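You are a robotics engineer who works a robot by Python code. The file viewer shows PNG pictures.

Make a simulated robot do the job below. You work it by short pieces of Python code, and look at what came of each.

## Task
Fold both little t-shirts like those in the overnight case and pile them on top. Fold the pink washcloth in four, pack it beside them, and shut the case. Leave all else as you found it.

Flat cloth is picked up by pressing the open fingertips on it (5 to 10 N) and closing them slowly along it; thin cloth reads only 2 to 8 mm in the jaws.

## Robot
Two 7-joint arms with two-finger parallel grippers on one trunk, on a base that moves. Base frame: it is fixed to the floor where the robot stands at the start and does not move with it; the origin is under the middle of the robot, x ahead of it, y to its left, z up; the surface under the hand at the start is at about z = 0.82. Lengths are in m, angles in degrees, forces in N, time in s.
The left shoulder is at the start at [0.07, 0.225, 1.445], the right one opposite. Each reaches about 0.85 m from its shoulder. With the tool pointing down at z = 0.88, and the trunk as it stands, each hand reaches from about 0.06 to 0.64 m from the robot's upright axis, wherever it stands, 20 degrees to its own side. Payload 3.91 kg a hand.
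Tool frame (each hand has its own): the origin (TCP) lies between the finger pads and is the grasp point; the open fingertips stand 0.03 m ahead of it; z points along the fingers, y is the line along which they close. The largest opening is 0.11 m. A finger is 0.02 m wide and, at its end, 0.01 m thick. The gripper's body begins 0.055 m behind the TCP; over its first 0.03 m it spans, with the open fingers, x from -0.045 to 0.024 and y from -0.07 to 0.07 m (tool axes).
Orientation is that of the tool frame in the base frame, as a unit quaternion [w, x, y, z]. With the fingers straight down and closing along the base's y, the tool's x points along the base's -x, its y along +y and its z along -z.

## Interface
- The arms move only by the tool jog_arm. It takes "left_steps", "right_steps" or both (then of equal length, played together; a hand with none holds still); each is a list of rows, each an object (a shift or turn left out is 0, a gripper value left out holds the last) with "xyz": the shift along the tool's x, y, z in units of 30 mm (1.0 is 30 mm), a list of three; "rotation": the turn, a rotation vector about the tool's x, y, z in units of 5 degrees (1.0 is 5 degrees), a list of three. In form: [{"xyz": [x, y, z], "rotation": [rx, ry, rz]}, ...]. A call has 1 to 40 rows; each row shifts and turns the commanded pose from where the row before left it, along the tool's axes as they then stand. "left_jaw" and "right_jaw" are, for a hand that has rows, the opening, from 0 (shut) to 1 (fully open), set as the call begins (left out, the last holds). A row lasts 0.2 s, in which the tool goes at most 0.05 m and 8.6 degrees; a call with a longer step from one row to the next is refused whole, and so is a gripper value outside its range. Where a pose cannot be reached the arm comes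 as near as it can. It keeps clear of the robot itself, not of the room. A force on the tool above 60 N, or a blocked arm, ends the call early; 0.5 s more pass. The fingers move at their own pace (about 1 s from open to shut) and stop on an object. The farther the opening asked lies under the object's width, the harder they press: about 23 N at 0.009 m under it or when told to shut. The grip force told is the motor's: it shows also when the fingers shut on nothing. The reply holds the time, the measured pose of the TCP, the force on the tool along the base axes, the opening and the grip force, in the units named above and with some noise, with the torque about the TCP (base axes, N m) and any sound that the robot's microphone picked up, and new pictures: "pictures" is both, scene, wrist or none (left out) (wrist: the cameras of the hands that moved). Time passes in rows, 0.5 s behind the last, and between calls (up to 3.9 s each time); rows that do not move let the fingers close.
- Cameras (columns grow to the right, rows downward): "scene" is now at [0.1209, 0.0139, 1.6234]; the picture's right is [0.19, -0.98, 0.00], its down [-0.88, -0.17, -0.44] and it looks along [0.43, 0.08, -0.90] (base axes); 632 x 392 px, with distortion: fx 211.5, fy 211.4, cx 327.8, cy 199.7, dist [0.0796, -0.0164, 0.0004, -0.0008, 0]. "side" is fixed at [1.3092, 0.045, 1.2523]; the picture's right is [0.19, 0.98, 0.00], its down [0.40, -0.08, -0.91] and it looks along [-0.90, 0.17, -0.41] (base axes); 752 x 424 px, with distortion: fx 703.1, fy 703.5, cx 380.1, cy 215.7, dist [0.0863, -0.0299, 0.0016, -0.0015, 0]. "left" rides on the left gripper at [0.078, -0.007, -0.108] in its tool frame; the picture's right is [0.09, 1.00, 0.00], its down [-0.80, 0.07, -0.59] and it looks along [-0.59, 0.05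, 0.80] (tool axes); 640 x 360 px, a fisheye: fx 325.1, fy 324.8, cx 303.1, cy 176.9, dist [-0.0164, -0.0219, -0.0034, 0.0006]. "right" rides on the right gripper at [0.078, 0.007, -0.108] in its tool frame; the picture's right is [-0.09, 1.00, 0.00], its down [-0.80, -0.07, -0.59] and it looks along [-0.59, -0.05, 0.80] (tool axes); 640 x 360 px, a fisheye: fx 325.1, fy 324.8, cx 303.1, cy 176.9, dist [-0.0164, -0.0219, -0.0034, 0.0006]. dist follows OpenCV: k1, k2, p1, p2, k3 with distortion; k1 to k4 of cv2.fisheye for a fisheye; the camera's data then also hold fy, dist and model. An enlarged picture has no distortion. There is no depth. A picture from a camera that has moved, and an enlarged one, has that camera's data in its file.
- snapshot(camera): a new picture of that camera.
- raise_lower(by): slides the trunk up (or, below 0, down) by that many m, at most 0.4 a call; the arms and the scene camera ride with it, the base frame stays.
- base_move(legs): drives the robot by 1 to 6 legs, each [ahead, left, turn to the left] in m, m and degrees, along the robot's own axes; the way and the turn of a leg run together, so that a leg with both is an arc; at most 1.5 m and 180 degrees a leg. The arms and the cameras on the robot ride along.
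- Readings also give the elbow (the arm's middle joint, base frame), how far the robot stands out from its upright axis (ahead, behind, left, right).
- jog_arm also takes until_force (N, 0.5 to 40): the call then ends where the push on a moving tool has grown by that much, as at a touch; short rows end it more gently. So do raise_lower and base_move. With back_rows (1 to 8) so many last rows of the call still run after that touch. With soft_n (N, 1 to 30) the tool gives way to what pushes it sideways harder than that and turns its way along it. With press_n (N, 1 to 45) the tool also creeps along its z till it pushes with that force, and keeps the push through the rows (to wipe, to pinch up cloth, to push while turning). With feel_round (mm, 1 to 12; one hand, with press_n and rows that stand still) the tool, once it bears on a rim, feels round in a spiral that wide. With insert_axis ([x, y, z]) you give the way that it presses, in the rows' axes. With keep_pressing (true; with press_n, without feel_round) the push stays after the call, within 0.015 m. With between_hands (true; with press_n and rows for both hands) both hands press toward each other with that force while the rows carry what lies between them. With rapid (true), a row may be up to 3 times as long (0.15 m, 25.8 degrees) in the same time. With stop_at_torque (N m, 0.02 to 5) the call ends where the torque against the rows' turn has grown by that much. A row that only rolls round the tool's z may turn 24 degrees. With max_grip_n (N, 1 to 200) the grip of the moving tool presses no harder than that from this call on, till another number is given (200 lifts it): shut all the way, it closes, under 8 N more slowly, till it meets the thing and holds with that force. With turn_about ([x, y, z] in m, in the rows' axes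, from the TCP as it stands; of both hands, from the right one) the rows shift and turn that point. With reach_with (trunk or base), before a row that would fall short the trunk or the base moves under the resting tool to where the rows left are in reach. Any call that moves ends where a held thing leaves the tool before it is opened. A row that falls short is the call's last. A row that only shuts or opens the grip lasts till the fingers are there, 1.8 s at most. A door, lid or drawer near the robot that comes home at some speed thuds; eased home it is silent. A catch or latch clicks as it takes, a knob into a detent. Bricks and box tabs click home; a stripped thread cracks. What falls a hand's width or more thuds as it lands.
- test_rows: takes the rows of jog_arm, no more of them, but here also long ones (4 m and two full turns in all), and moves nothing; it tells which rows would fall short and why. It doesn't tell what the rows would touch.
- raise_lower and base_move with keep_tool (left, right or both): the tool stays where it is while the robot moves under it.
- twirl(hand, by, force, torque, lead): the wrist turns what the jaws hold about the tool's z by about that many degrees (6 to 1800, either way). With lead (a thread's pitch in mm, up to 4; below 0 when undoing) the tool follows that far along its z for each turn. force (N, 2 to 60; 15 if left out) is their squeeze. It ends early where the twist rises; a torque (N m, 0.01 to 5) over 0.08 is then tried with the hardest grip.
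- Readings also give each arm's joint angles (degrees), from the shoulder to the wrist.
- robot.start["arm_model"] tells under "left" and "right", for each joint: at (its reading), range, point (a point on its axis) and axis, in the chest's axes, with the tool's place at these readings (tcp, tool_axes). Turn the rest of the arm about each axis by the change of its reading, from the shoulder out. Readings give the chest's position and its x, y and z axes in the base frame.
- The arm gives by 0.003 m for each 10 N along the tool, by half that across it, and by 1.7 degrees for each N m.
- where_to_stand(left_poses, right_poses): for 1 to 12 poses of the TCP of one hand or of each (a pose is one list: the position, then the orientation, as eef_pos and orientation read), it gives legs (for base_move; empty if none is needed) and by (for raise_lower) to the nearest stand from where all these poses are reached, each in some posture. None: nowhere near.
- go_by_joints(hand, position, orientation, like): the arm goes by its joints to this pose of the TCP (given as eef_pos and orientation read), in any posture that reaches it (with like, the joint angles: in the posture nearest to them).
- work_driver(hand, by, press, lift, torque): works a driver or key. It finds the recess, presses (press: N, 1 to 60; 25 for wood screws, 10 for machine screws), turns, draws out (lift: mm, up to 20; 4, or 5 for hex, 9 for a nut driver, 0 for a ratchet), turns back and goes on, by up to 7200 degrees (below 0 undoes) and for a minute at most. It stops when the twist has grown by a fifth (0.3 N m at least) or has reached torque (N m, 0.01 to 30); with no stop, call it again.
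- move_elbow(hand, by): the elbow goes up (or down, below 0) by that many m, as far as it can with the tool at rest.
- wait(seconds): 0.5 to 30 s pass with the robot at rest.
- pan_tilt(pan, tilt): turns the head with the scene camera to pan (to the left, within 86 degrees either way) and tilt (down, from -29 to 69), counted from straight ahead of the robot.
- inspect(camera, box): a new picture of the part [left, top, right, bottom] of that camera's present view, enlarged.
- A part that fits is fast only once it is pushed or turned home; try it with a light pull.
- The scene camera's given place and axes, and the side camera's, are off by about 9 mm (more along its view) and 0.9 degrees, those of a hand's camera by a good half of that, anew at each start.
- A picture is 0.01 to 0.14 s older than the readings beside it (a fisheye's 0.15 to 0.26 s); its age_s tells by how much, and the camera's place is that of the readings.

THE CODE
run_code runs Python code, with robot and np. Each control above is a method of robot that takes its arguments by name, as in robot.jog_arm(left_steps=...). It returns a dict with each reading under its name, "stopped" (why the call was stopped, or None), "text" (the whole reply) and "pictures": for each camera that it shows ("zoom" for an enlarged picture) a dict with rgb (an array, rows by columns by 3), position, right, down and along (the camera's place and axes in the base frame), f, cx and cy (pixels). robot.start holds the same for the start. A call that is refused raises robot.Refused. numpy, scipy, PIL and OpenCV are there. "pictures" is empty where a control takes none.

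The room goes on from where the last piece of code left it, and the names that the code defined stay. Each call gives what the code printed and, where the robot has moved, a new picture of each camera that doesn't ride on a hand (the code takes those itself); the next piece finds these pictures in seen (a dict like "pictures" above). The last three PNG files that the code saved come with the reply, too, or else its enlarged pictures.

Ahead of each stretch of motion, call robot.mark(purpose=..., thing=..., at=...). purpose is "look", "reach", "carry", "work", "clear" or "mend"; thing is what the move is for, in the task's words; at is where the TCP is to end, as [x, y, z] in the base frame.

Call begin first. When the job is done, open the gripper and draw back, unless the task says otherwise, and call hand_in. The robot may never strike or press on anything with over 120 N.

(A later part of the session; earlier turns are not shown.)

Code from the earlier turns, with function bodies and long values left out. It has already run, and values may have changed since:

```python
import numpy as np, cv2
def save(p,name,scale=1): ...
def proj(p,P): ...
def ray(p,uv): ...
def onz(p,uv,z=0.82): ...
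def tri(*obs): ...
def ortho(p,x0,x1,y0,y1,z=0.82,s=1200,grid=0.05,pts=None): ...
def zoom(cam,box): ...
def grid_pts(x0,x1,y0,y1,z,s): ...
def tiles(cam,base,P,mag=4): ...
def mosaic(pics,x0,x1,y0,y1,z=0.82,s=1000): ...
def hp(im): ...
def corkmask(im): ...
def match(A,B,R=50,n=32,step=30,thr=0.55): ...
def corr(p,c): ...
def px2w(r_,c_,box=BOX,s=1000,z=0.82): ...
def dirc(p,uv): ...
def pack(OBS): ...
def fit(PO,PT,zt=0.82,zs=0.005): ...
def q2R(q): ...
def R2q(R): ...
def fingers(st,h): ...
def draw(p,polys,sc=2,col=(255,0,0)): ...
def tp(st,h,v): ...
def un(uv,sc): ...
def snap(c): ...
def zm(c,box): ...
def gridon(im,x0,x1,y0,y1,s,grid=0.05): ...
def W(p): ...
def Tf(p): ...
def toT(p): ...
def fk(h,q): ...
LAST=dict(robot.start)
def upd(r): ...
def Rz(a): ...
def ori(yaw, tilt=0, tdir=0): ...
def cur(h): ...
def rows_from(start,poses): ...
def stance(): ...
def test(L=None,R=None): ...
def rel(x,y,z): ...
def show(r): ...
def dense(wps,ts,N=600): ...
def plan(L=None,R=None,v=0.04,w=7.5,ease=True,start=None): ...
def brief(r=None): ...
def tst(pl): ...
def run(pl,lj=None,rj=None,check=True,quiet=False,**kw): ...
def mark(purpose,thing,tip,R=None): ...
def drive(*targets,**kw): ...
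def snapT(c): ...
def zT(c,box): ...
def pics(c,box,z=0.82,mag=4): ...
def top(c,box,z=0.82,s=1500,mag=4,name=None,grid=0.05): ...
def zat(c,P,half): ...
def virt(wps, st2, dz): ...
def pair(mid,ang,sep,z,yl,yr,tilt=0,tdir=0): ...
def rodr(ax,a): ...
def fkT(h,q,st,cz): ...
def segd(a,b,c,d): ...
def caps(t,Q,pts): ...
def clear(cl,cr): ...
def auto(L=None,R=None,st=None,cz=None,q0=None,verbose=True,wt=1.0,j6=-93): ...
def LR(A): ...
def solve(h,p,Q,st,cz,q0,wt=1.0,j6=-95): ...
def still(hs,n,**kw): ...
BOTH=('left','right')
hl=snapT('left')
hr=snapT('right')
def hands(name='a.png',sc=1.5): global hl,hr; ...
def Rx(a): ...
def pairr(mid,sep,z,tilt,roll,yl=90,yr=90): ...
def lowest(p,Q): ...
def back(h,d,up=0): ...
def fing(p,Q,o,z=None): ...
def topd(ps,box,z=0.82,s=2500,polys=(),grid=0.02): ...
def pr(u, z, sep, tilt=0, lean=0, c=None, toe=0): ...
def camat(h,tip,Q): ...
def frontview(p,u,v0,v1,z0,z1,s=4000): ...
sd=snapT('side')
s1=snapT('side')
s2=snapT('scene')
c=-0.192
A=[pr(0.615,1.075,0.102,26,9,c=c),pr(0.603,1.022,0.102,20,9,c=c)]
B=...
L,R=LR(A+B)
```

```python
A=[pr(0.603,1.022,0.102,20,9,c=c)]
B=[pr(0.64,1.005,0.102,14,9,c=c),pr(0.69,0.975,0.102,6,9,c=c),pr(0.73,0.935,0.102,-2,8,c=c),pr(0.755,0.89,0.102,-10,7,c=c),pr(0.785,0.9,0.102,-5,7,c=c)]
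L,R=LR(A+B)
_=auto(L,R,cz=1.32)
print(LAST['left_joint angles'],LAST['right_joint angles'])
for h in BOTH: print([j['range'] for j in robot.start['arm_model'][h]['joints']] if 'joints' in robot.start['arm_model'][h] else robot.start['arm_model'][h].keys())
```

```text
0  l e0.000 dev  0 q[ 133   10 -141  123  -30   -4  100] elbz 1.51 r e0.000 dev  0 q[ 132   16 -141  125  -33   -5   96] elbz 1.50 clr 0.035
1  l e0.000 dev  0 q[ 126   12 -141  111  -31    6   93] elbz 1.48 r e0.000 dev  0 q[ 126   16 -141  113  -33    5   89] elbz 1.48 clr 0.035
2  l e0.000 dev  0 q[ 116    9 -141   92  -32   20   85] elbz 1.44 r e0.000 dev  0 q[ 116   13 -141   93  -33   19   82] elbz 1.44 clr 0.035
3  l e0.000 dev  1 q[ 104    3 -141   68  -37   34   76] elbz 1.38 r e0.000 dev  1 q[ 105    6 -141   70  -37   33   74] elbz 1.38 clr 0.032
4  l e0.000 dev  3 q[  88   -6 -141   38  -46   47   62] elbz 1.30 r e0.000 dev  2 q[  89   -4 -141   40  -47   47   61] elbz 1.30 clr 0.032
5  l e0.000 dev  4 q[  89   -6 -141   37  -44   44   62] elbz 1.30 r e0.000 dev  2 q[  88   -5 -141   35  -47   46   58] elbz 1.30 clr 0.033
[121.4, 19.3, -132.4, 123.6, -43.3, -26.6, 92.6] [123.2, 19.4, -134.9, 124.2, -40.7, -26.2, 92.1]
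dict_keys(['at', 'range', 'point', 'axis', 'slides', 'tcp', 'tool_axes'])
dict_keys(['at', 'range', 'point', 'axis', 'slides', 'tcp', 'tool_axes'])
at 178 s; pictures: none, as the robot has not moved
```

```python
mark('carry','yellow t-shirt',np.array([0.603,-0.192,1.022]),ori(0,20))
r=upd(robot.raise_lower(by=-0.07)); brief(r)
L,R=LR([pr(0.603,1.025,0.102,20,9,c=c)])
run(plan(L,R,v=0.02,w=4))
hands()
s1=snapT('side'); save(s1,'b.png',1.5)
```

```text
left tip [ 0.648 -0.134  1.046] F [-2.2 -0.6  0.7] open 0.0065 grip 22.9 q [ 122   19 -132  124  -43  -26   93] elb [0.479 0.129 1.479]
right tip [ 0.648 -0.236  1.046] F [-2.4  2.2  0.6] open 0.0087 grip 10.7 q [ 123   20 -135  124  -41  -26   92] elb [ 0.477 -0.494  1.487]
stance [ 0.158 -0.183  0.2  ] chest z 1.3401 t 179.3
  > left joints allow a turn about the tool's z of: [270.0, -90.0]
  > right joints allow a turn about the tool's z of: [90.0, -270.0]
left tip [ 0.603 -0.141  1.024] F [-1.5  0.8  2. ] open 0.0061 grip 23.1 q [ 117   22 -127  122  -48  -12   92] elb [0.485 0.143 1.459]
right tip [ 0.604 -0.243  1.025] F [-0.9  2.   1.9] open 0.0087 grip 10.4 q [ 117   27 -128  124  -48  -13   89] elb [ 0.478 -0.529  1.456]
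stance [ 0.158 -0.183  0.2  ] chest z 1.3403 t 181.7
at 184 s; pictures: scene, side, a.png, b.png
```

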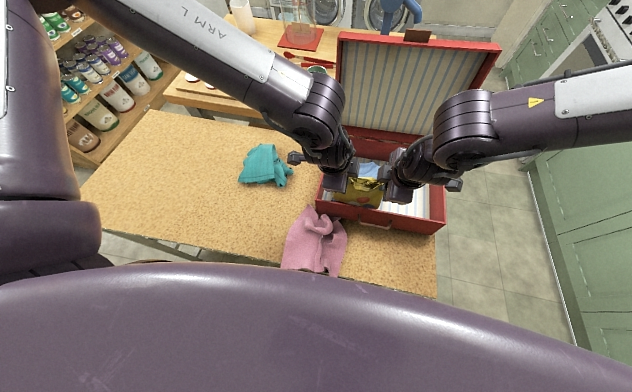

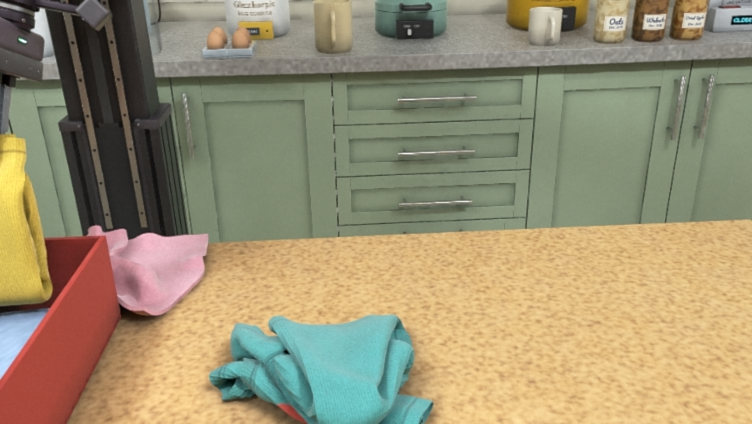

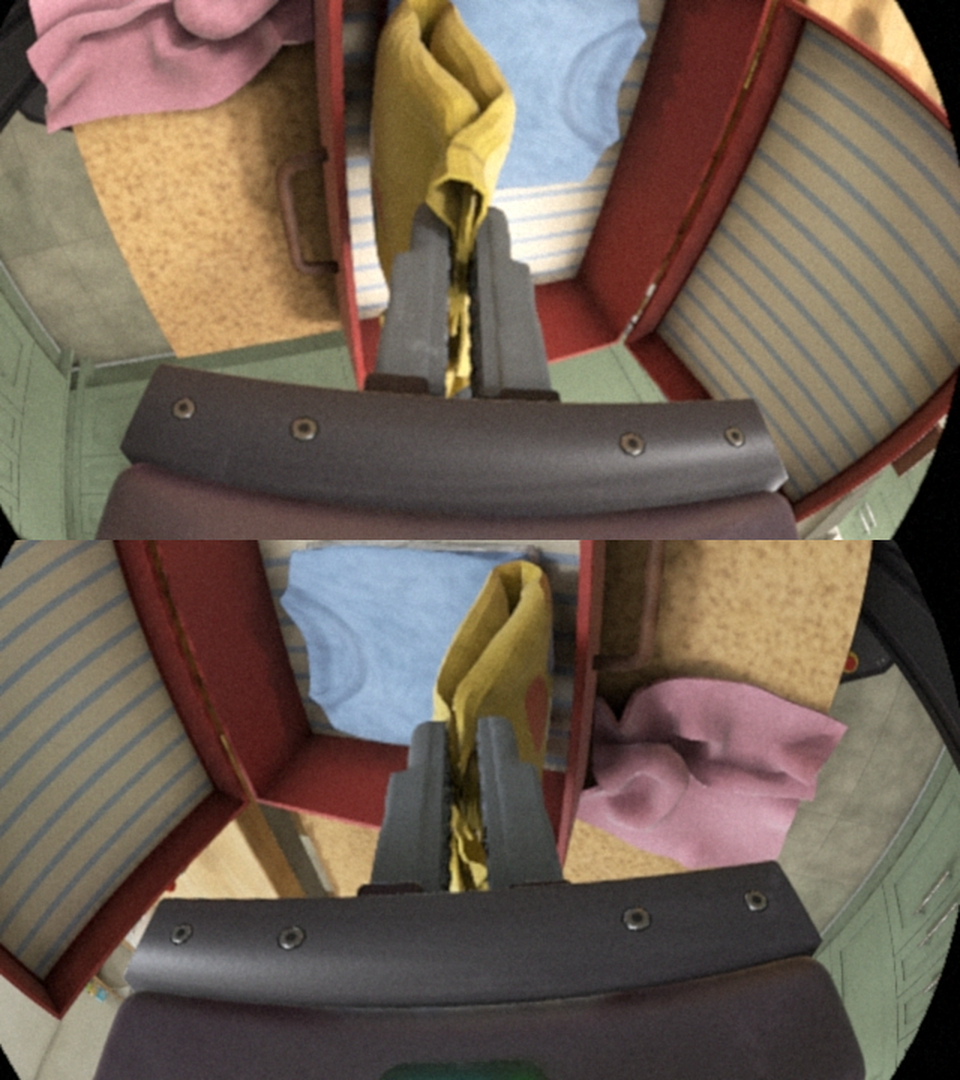

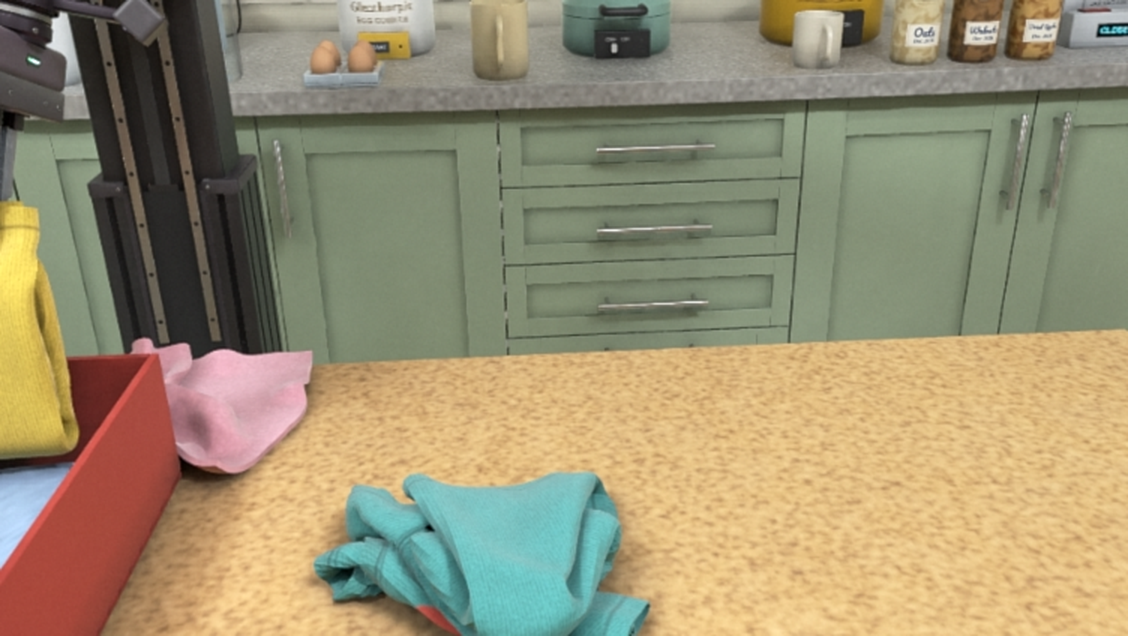

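```python
print(tri((s1,un((72,445),1.5)),(hl,un((425,0),1.5))))
for z in (0.86,0.87,0.88,0.89):
    print(z,onz(hr,un((520,563-540),1.5),z),onz(s1,un((72,448),1.5),z))
# pile corners
for uv in [(290,550-540),(282,600-540),(312,697-540),(318,722-540),(330,735-540),(400,745-540)]:
    print(uv,onz(hr,un(uv,1.5),0.862))
print(onz(hl,un((585,183),1.5),0.862),onz(hl,un((643,35),1.5),0.862))
```

```text
(array([ 0.628, -0.106,  0.883]), [0.0, 0.0])
0.86 [ 0.623 -0.252  0.86 ] [ 0.591 -0.123  0.86 ]
0.87 [ 0.62  -0.256  0.87 ] [ 0.609 -0.115  0.87 ]
0.88 [ 0.618 -0.259  0.88 ] [ 0.626 -0.107  0.88 ]
0.89 [ 0.615 -0.262  0.89 ] [ 0.644 -0.099  0.89 ]
(290, 10) [ 0.787 -0.267  0.862]
(282, 60) [ 0.807 -0.226  0.862]
(312, 157) [ 0.804 -0.134  0.862]
(318, 182) [ 0.806 -0.107  0.862]
(330, 195) [ 0.797 -0.093  0.862]
(400, 205) [ 0.726 -0.094  0.862]
[ 0.786 -0.266  0.862] [ 0.801 -0.128  0.862]
at 184 s; pictures: none, as the robot has not moved
```

```python
B=[pr(0.602,1.003,0.102,19,9,c=c),pr(0.645,0.995,0.102,13,9,c=c),pr(0.69,0.972,0.102,6,9,c=c),pr(0.728,0.935,0.102,-1,8,c=c),pr(0.753,0.893,0.102,-7,7,c=c)]
L,R=LR(B)
mark('carry','yellow t-shirt',np.array([0.753,-0.192,0.893]),ori(0))
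run(plan(L,R,v=0.018,w=4))
hands()
```

```text
> left joints allow a turn about the tool's z of: [240.0, -140.0]
  > right joints allow a turn about the tool's z of: [140.0, -240.0]
left tip [ 0.753 -0.141  0.894] F [-0.1  1.3  1.1] open 0.0061 grip 23.1 q [  84   -5 -130   35  -58   37   52] elb [ 0.522 -0.     1.299]
right tip [ 0.753 -0.243  0.892] F [ 0.9 -0.7  3.4] open 0.0084 grip 10.4 q [  84   -3 -128   35  -60   36   48] elb [ 0.523 -0.376  1.296]
stance [ 0.158 -0.183  0.2  ] chest z 1.3416 t 187.8
at 188 s; pictures: scene, side, a.png
```

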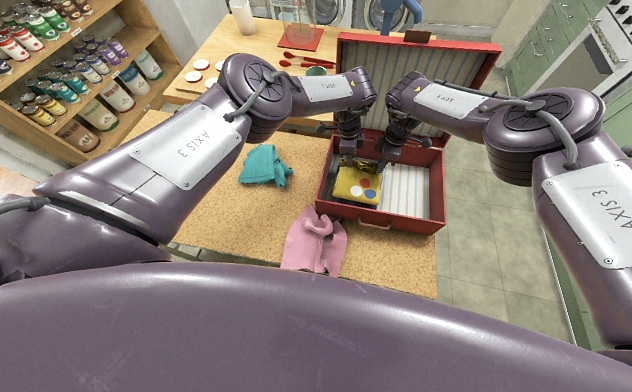

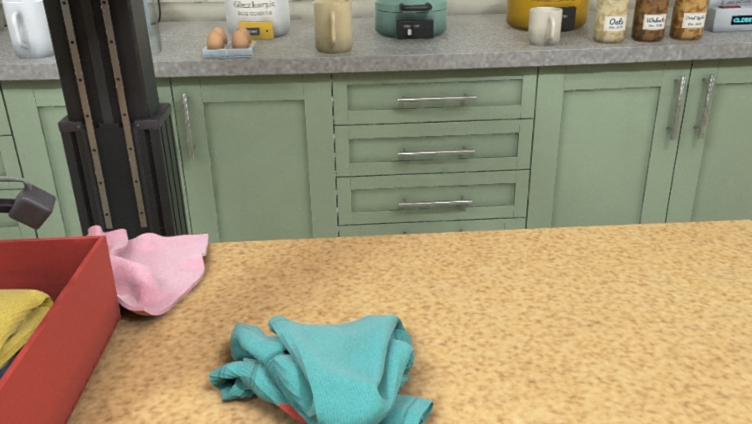

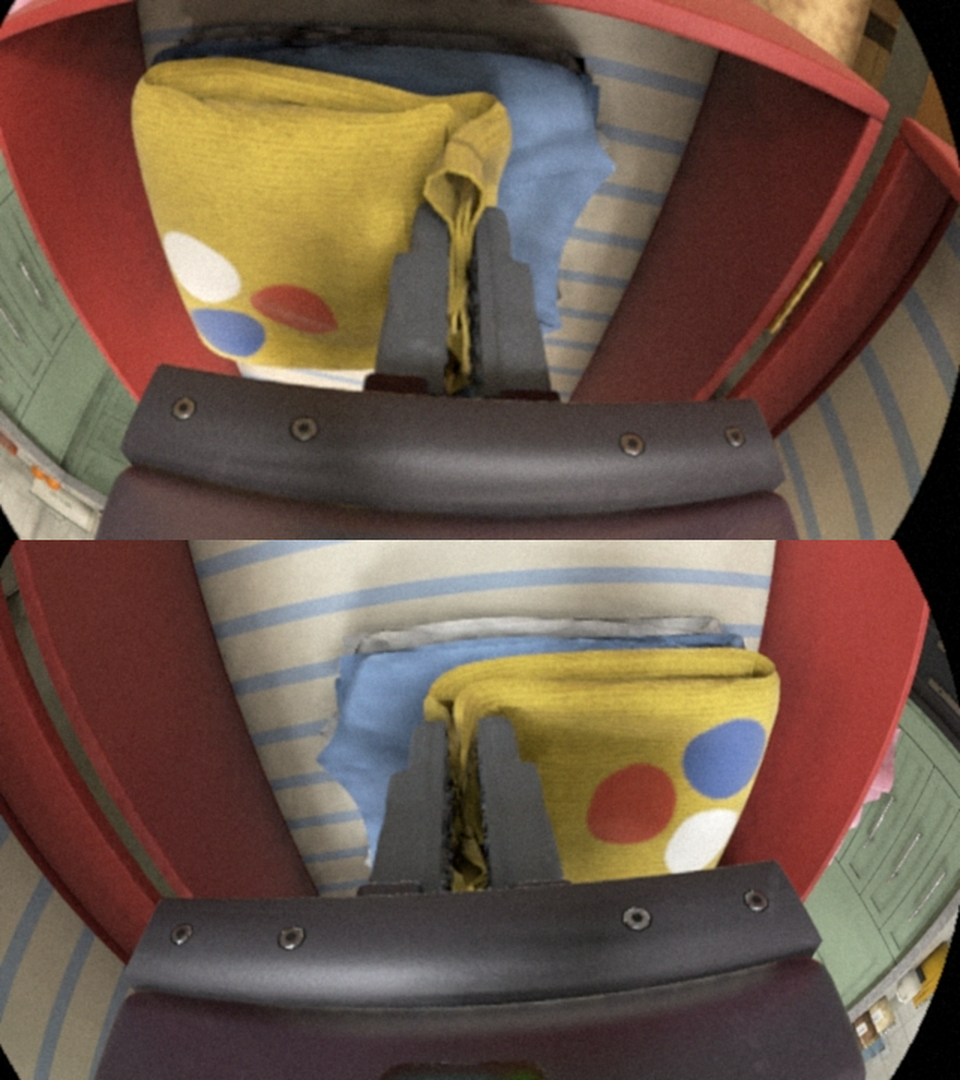

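```python
s1=snapT('side')
print(tri((s1,(52,300)),(hl,un((137,90),1.5))))
for z in (0.87,0.88,0.89): print(z,onz(hl,un((137,90),1.5),z),onz(hr,un((778,668-540),1.5),z),onz(hl,un((497,100),1.5),z),onz(hr,un((428,700-540),1.5),z))
ps,im=top('scene',(0.55,0.9,-0.35,0.0),z=0.88,s=2200,name='b.png')
```

```text
(array([ 0.61 , -0.111,  0.869]), [0.0007, 0.0007])
0.87 [ 0.612 -0.111  0.87 ] [ 0.605 -0.248  0.87 ] [ 0.759 -0.105  0.87 ] [ 0.762 -0.248  0.87 ]
0.88 [ 0.622 -0.106  0.88 ] [ 0.616 -0.254  0.88 ] [ 0.759 -0.101  0.88 ] [ 0.763 -0.254  0.88 ]
0.89 [ 0.632 -0.102  0.89 ] [ 0.627 -0.26   0.89 ] [ 0.759 -0.097  0.89 ] [ 0.763 -0.26   0.89 ]
at 188 s; pictures: b.png
```

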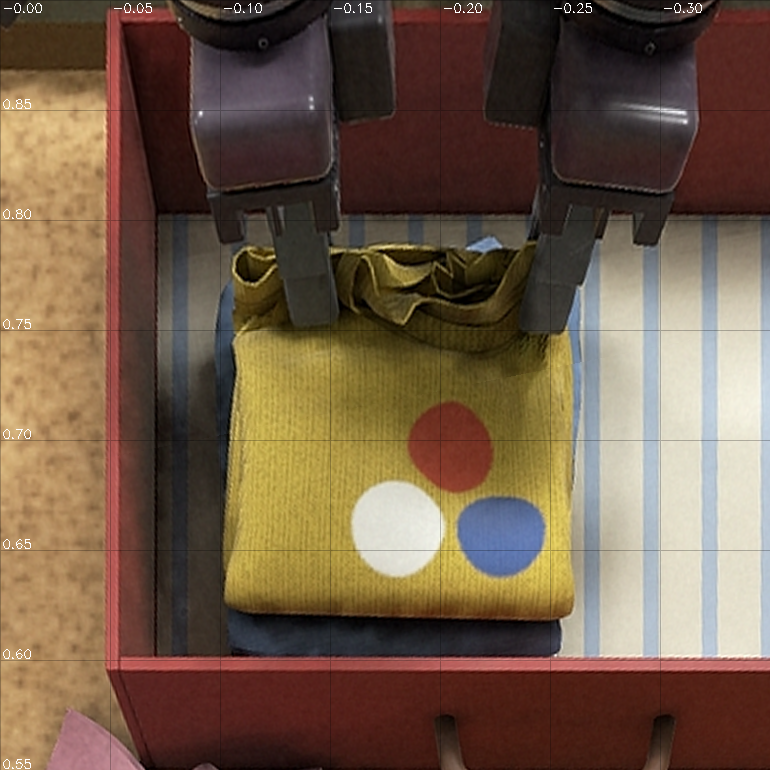

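```python
mark('clear','yellow t-shirt',np.array([0.76,-0.192,0.93]),ori(0))
L,R=LR([pr(0.756,0.898,0.102,-6,7,c=c)])
pl=plan(L,R,v=0.002,w=4,ease=False)
run(pl,lj=0.7,rj=0.7,quiet=True)
L,R=LR([pr(0.768,0.93,0.104,2,7,c=c)])
run(plan(L,R,v=0.012,w=4))
hands()
```

```text
> left joints allow a turn about the tool's z of: [250.0, -140.0]
  > right joints allow a turn about the tool's z of: [140.0, -240.0]
left tip [ 0.767 -0.14   0.93 ] F [-0.3  0.1  0.4] open 0.0771 grip 0.1 q [  91    5 -122   54  -56   21   56] elb [0.528 0.051 1.335]
right tip [ 0.767 -0.244  0.931] F [-0.7  0.2  1.1] open 0.0775 grip 0.0 q [  90    9 -119   56  -58   18   53] elb [ 0.527 -0.435  1.333]
stance [ 0.158 -0.183  0.2  ] chest z 1.3416 t 190.5
at 190 s; pictures: scene, side, a.png
```

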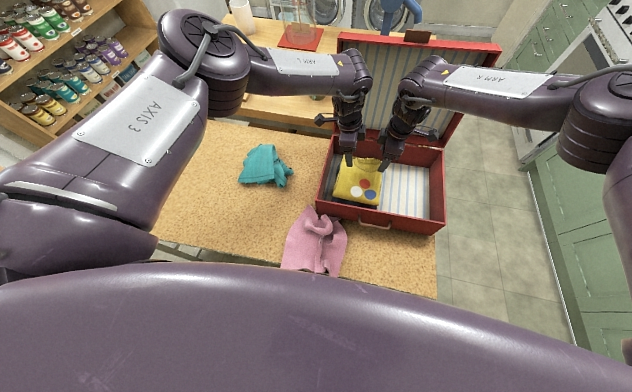

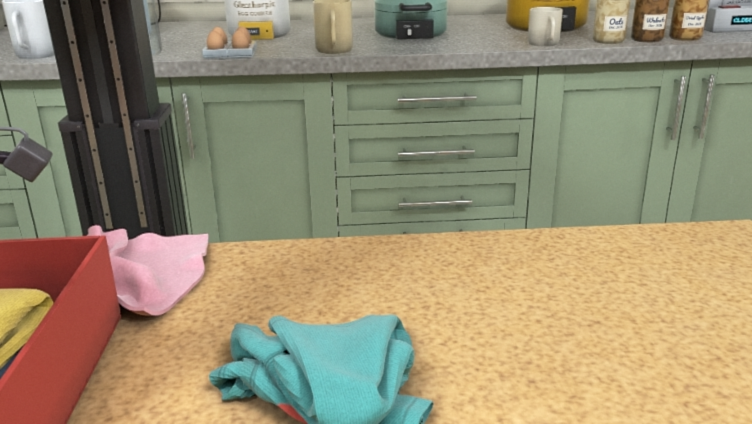

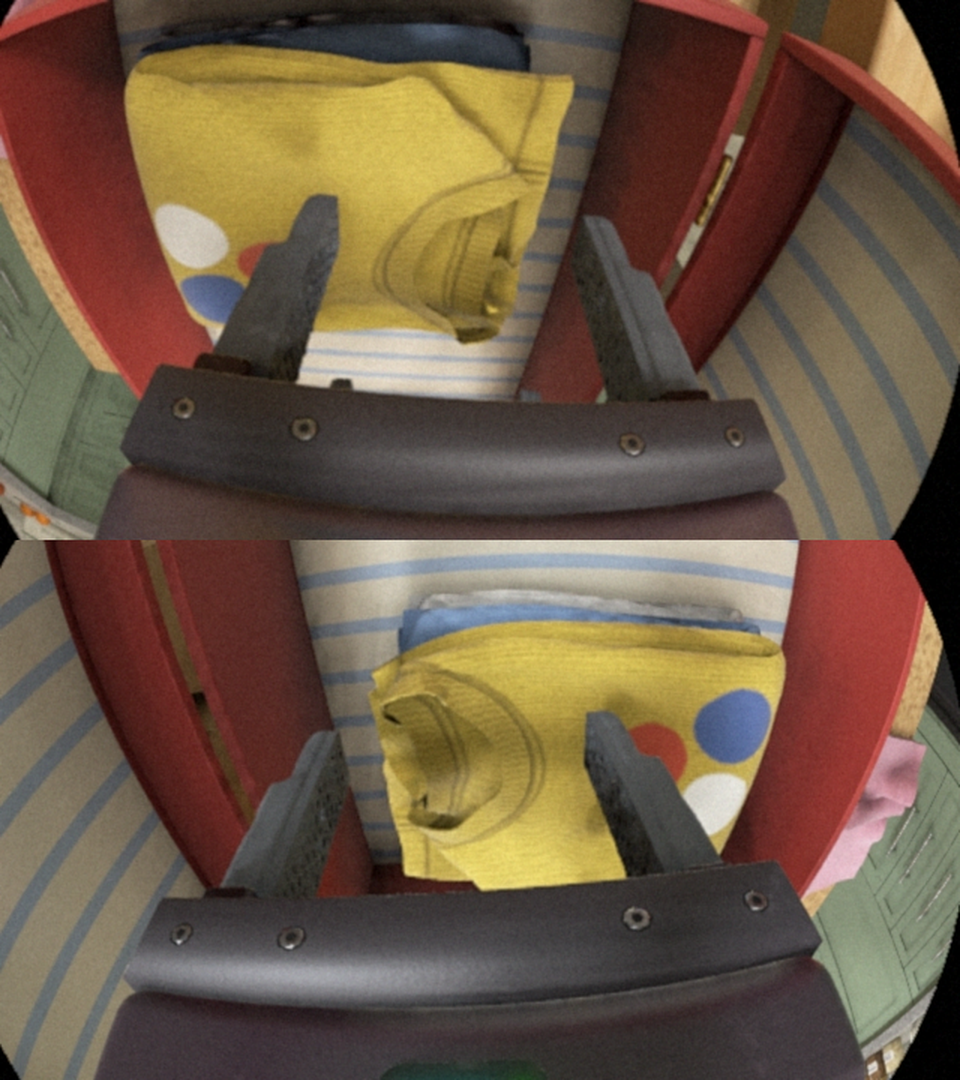

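```python
ps,im=top('scene',(0.55,0.9,-0.35,0.0),z=0.885,s=2200,name='a.png')
ps,im=top('scene',(0.58,0.92,0.0,0.34),z=0.85,s=2600,name='b.png')
z1=zT('side',[190,280,450,424]); save(z1,'c.png',1.3)
```

```text
at 190 s; pictures: a.png, b.png, c.png
```

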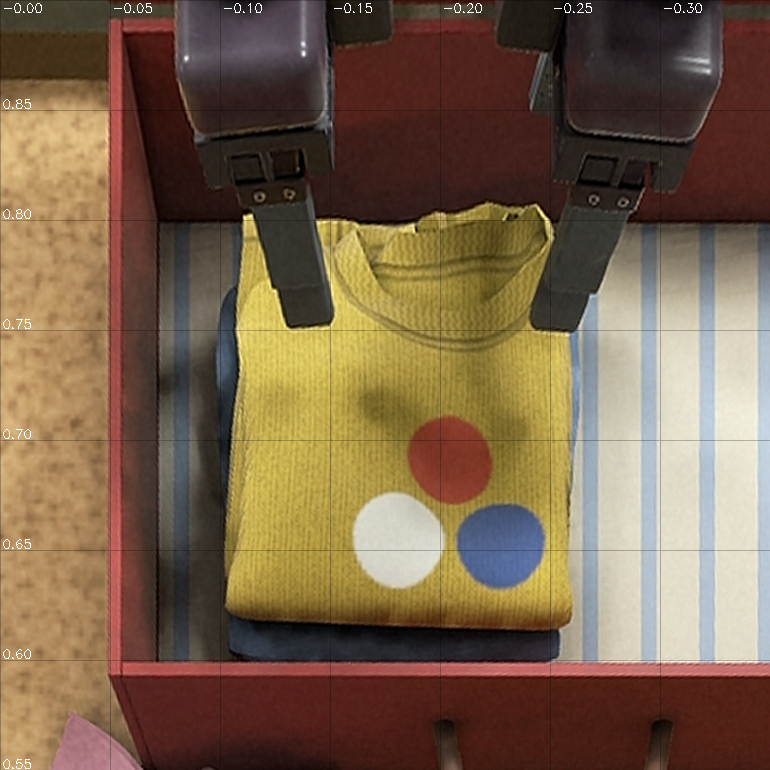

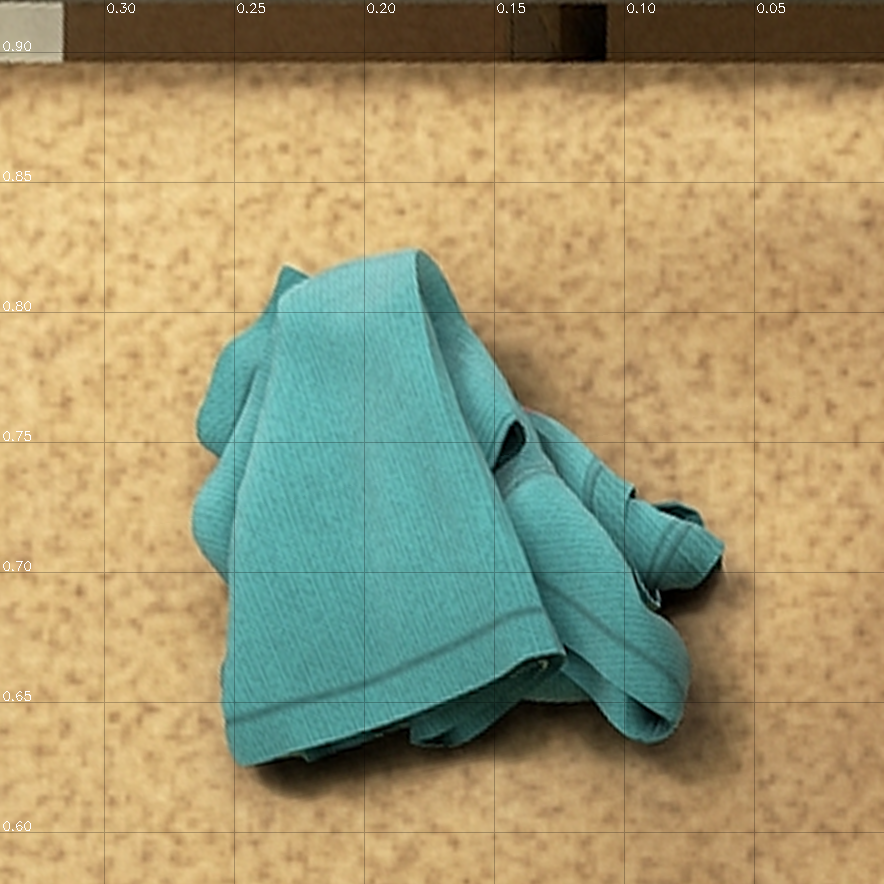

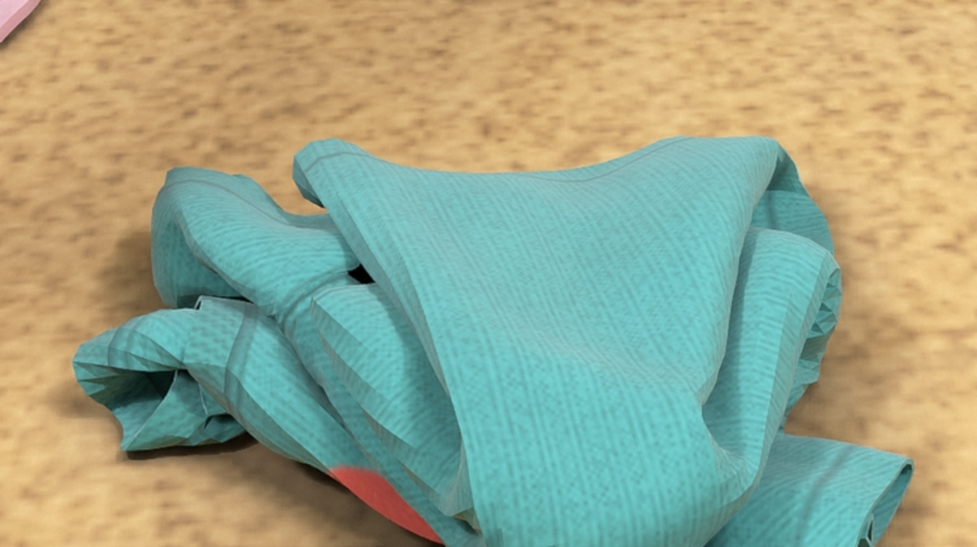

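```python
za=zat('scene',np.array([0.71,0.12,0.85]),24); save(za,'a.png',1.5)
zb=zT('side',[205,305,335,410]); save(zb,'b.png',1.4)
zc=zT('side',[330,330,450,424]); save(zc,'c.png',1.2)
print(za['rgb'].shape,zb['rgb'].shape,zc['rgb'].shape)
```

```text
(389, 632, 3) (421, 752, 3) (421, 752, 3)
at 190 s; pictures: a.png, b.png, c.png
```

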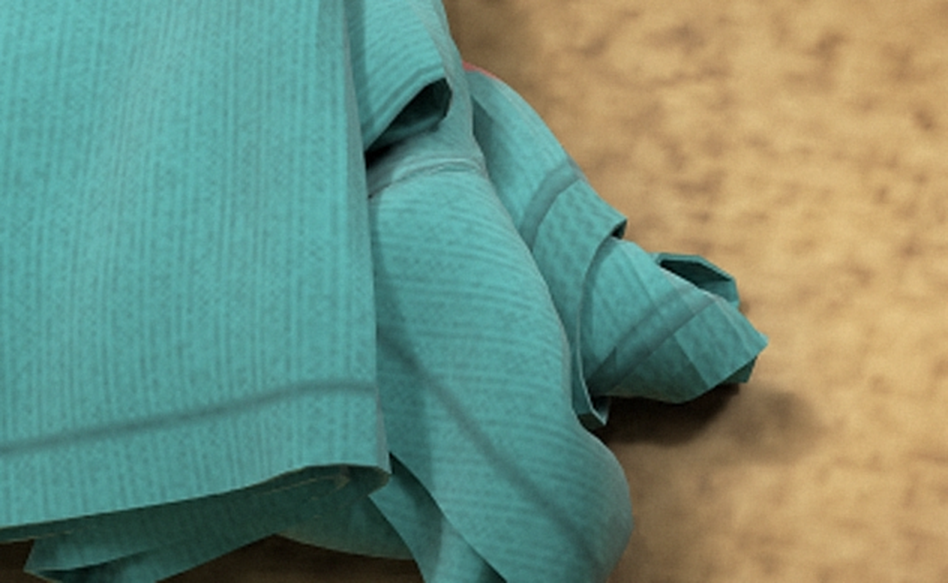

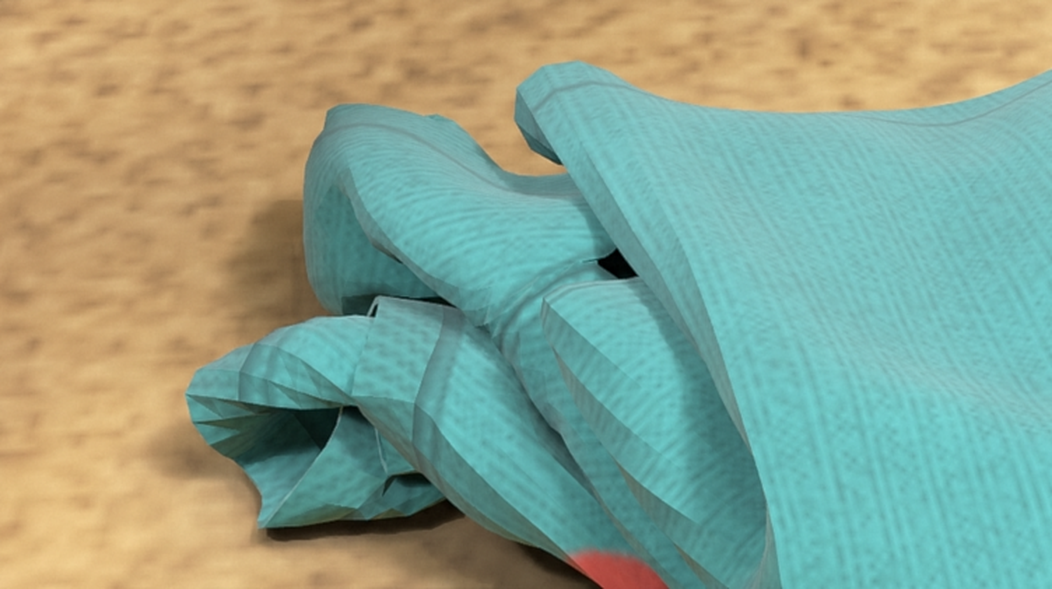

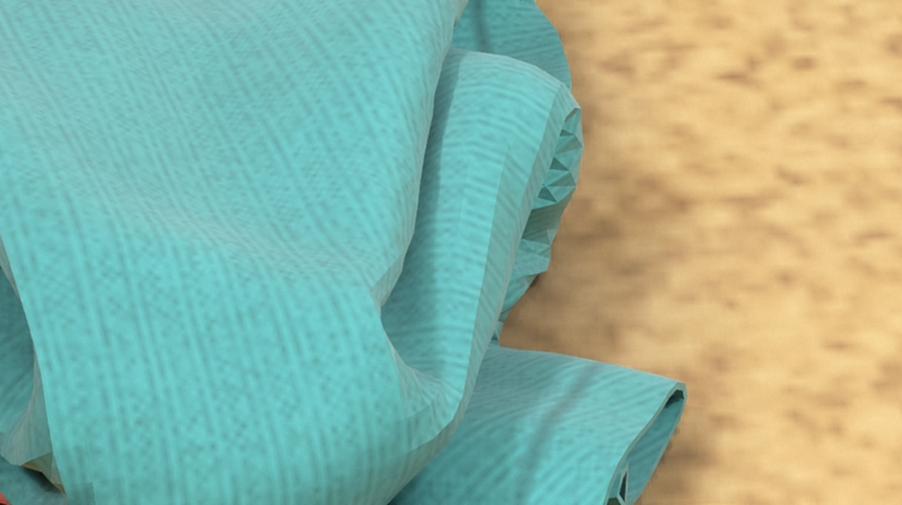

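```python
zd=zat('scene',np.array([0.79,0.23,0.85]),24); save(zd,'a.png',1.5)
ze=zat('scene',np.array([0.66,0.11,0.85]),20); save(ze,'b.png',1.5)
for z in (0.825,0.835,0.845): print(z,onz(zc,un((685,385),1.2),z),onz(zc,un((610,505),1.2),z),onz(zc,un((495,345),1.2),z))
print('collar tip',tri((za,un((765,345),1.5)),(zb,un((187,392),1.4))))
print('front band',tri((za,un((625,222),1.5)),(zb,un((352,400),1.4))))
print('hem corner',tri((za,un((385,475),1.5)),(zb,un((540,75),1.4))))
L=[(np.array([0.72,-0.125,1.01]),ori(-80,10,0)),(np.array([0.66,-0.01,1.04]),ori(-15,15,0))]
R=[(np.array([0.72,-0.265,1.01]),ori(80,10,0)),(np.array([0.60,-0.33,1.04]),ori(30,15,0))]
print(tst(plan(L,R)))
_=auto(L,R)
```

```text
0.825 [0.762 0.277 0.825] [0.792 0.261 0.825] [0.748 0.246 0.825]
0.835 [0.775 0.275 0.835] [0.803 0.259 0.835] [0.761 0.244 0.835]
0.845 [0.787 0.273 0.845] [0.815 0.258 0.845] [0.774 0.243 0.845]
collar tip (array([0.718, 0.065, 0.837]), [0.0003, 0.0003])
front band (array([0.735, 0.097, 0.846]), [0.0007, 0.0007])
hem corner (array([0.661, 0.121, 0.861]), [0.0028, 0.0028])
every row is in reach
0  l e0.000 dev  0 q[ 117    3 -141   86  -41   20   94] elbz 1.46 r e0.000 dev  0 q[ 117    8 -141   88  -42   18   91] elbz 1.47 clr 0.042
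1  l e0.000 dev  0 q[ 126   30 -141  112  -47    4  150] elbz 1.49 r e0.000 dev  0 q[ 130   28 -141  124  -46    0  146] elbz 1.51 clr 0.179
at 190 s; pictures: scene, side, a.png, b.png
```

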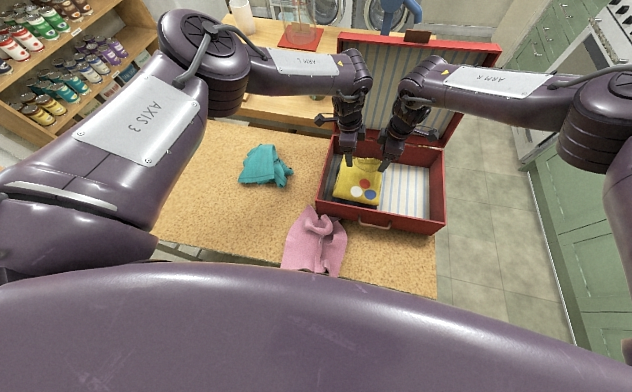

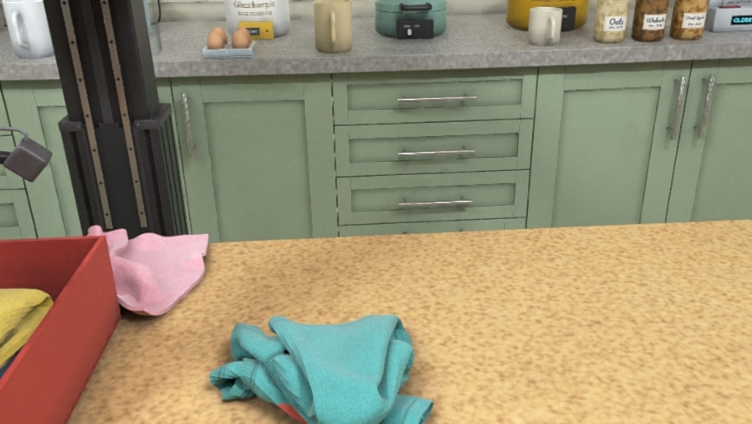

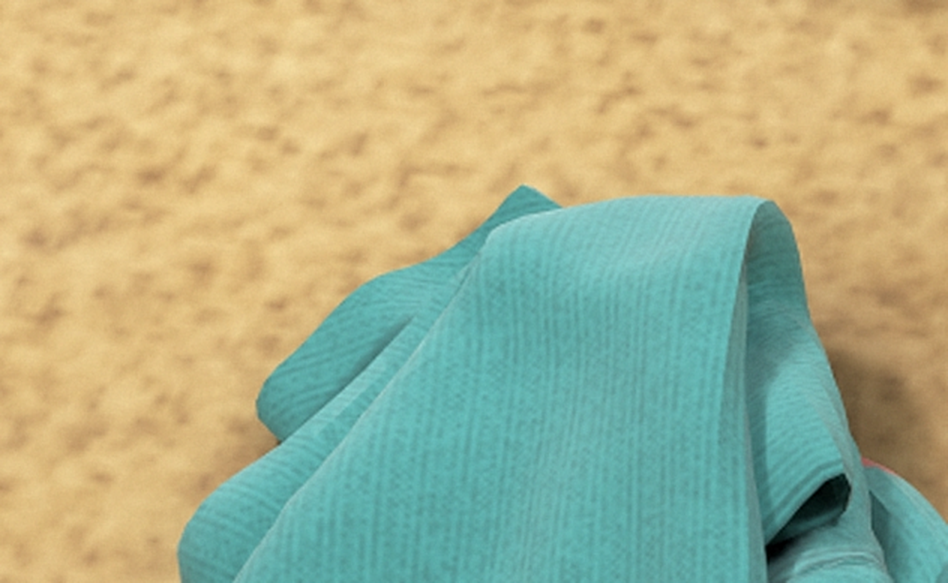

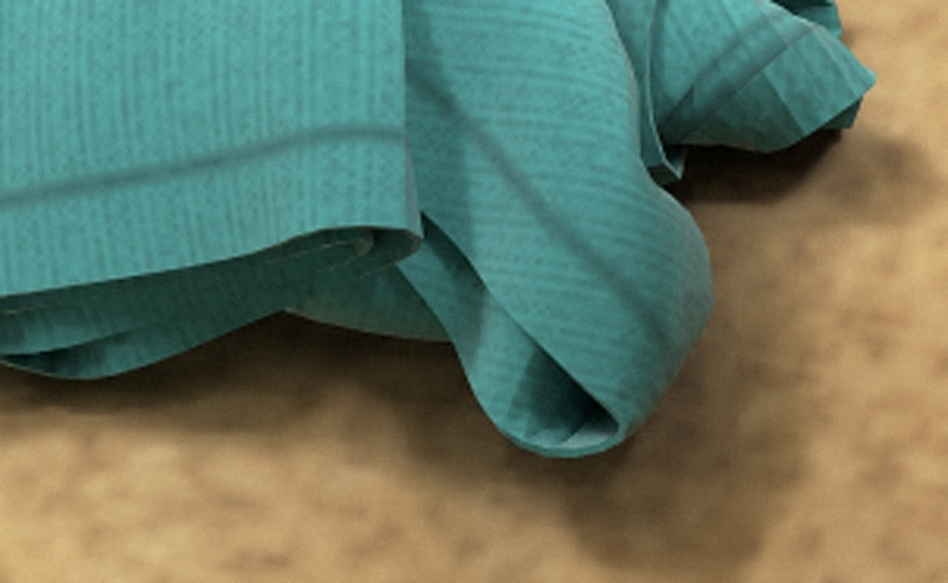

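```python
L=[(np.array([0.72,-0.125,1.01]),ori(-80,10,0)),(np.array([0.65,0.01,1.03]),ori(-15,15,0))]
R=[(np.array([0.72,-0.265,1.01]),ori(80,10,0)),(np.array([0.58,-0.345,1.03]),ori(20,15,0))]
mark('clear','yellow t-shirt',L[-1][0],L[-1][1])
run(plan(L,R),lj=0.45,rj=0.45)
mark('reach','teal t-shirt',L[-1][0]+np.array([0,0.34,0]),L[-1][1])
drive((0.158,0.16,0))
hands()
```

```text
> left joints allow a turn about the tool's z of: [320.0, -30.0]
  > right joints allow a turn about the tool's z of: [20.0, -330.0]
left tip [0.65  0.008 1.032] F [-1.5  0.8 -0.1] open 0.049 grip 0.1 q [ 101   48 -107  113  -72  -10  139] elb [0.438 0.254 1.376]
right tip [ 0.58  -0.344  1.031] F [-1.7  1.9  1.1] open 0.0494 grip 0.1 q [ 103   48 -109  127  -74  -14  148] elb [ 0.441 -0.617  1.382]
stance [ 0.158 -0.183  0.2  ] chest z 1.3404 t 194.3
left tip [0.652 0.347 1.032] F [-1.3  0.8  1.2] open 0.049 grip 0.0 q [ 101   48 -107  113  -72  -10  139] elb [0.441 0.597 1.376]
right tip [ 0.58  -0.004  1.03 ] F [-1.4  0.7  1.3] open 0.0494 grip 0.1 q [ 103   48 -109  127  -74  -14  148] elb [ 0.439 -0.274  1.381]
stance [ 0.16   0.162 -0.2  ] chest z 1.3404 t 196.8
at 197 s; pictures: scene, side, a.png
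```

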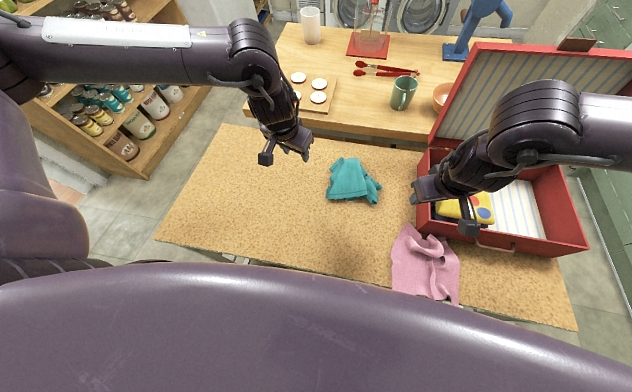

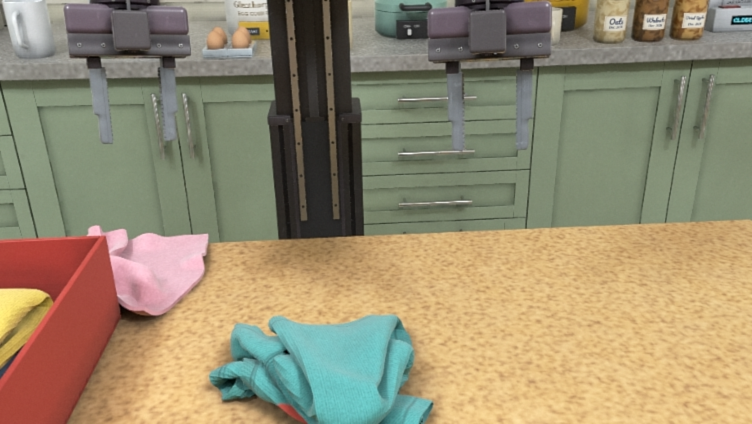

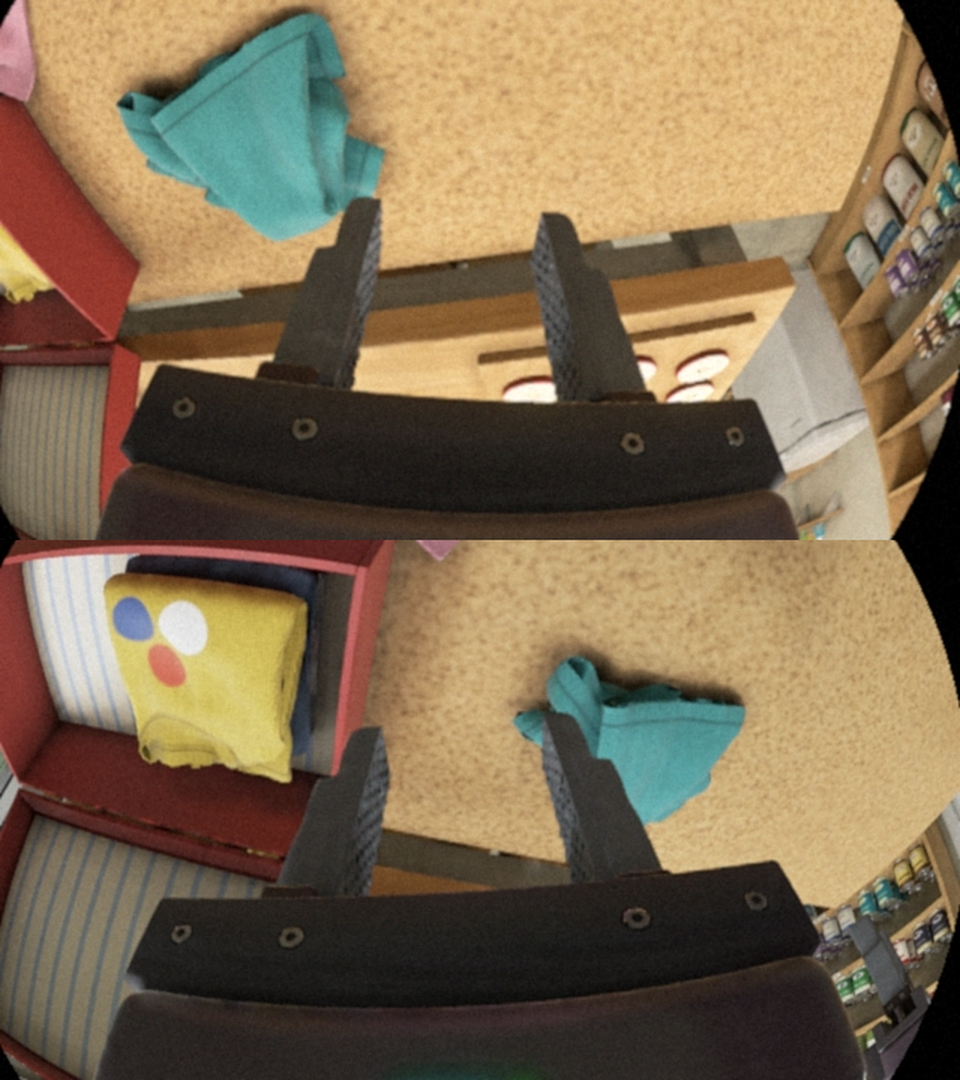

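```python
ps,im=top('scene',(0.58,0.9,0.02,0.34),z=0.845,s=2800,name='a.png')
zl=zT('left',[70,0,280,170]); save(zl,'b.png',1.6)
zr=zT('right',[335,65,505,195]); save(zr,'c.png',1.6)
print(robot.start['arm_model']['left']['range'])
```

```text
[[-66.0, 170.0], [-23.0, 147.0], [-147.0, 147.0], [2.0, 144.0], [-84.0, 84.0], [-115.0, 115.0], [-172.0, 172.0]]
at 197 s; pictures: a.png, b.png, c.png
```

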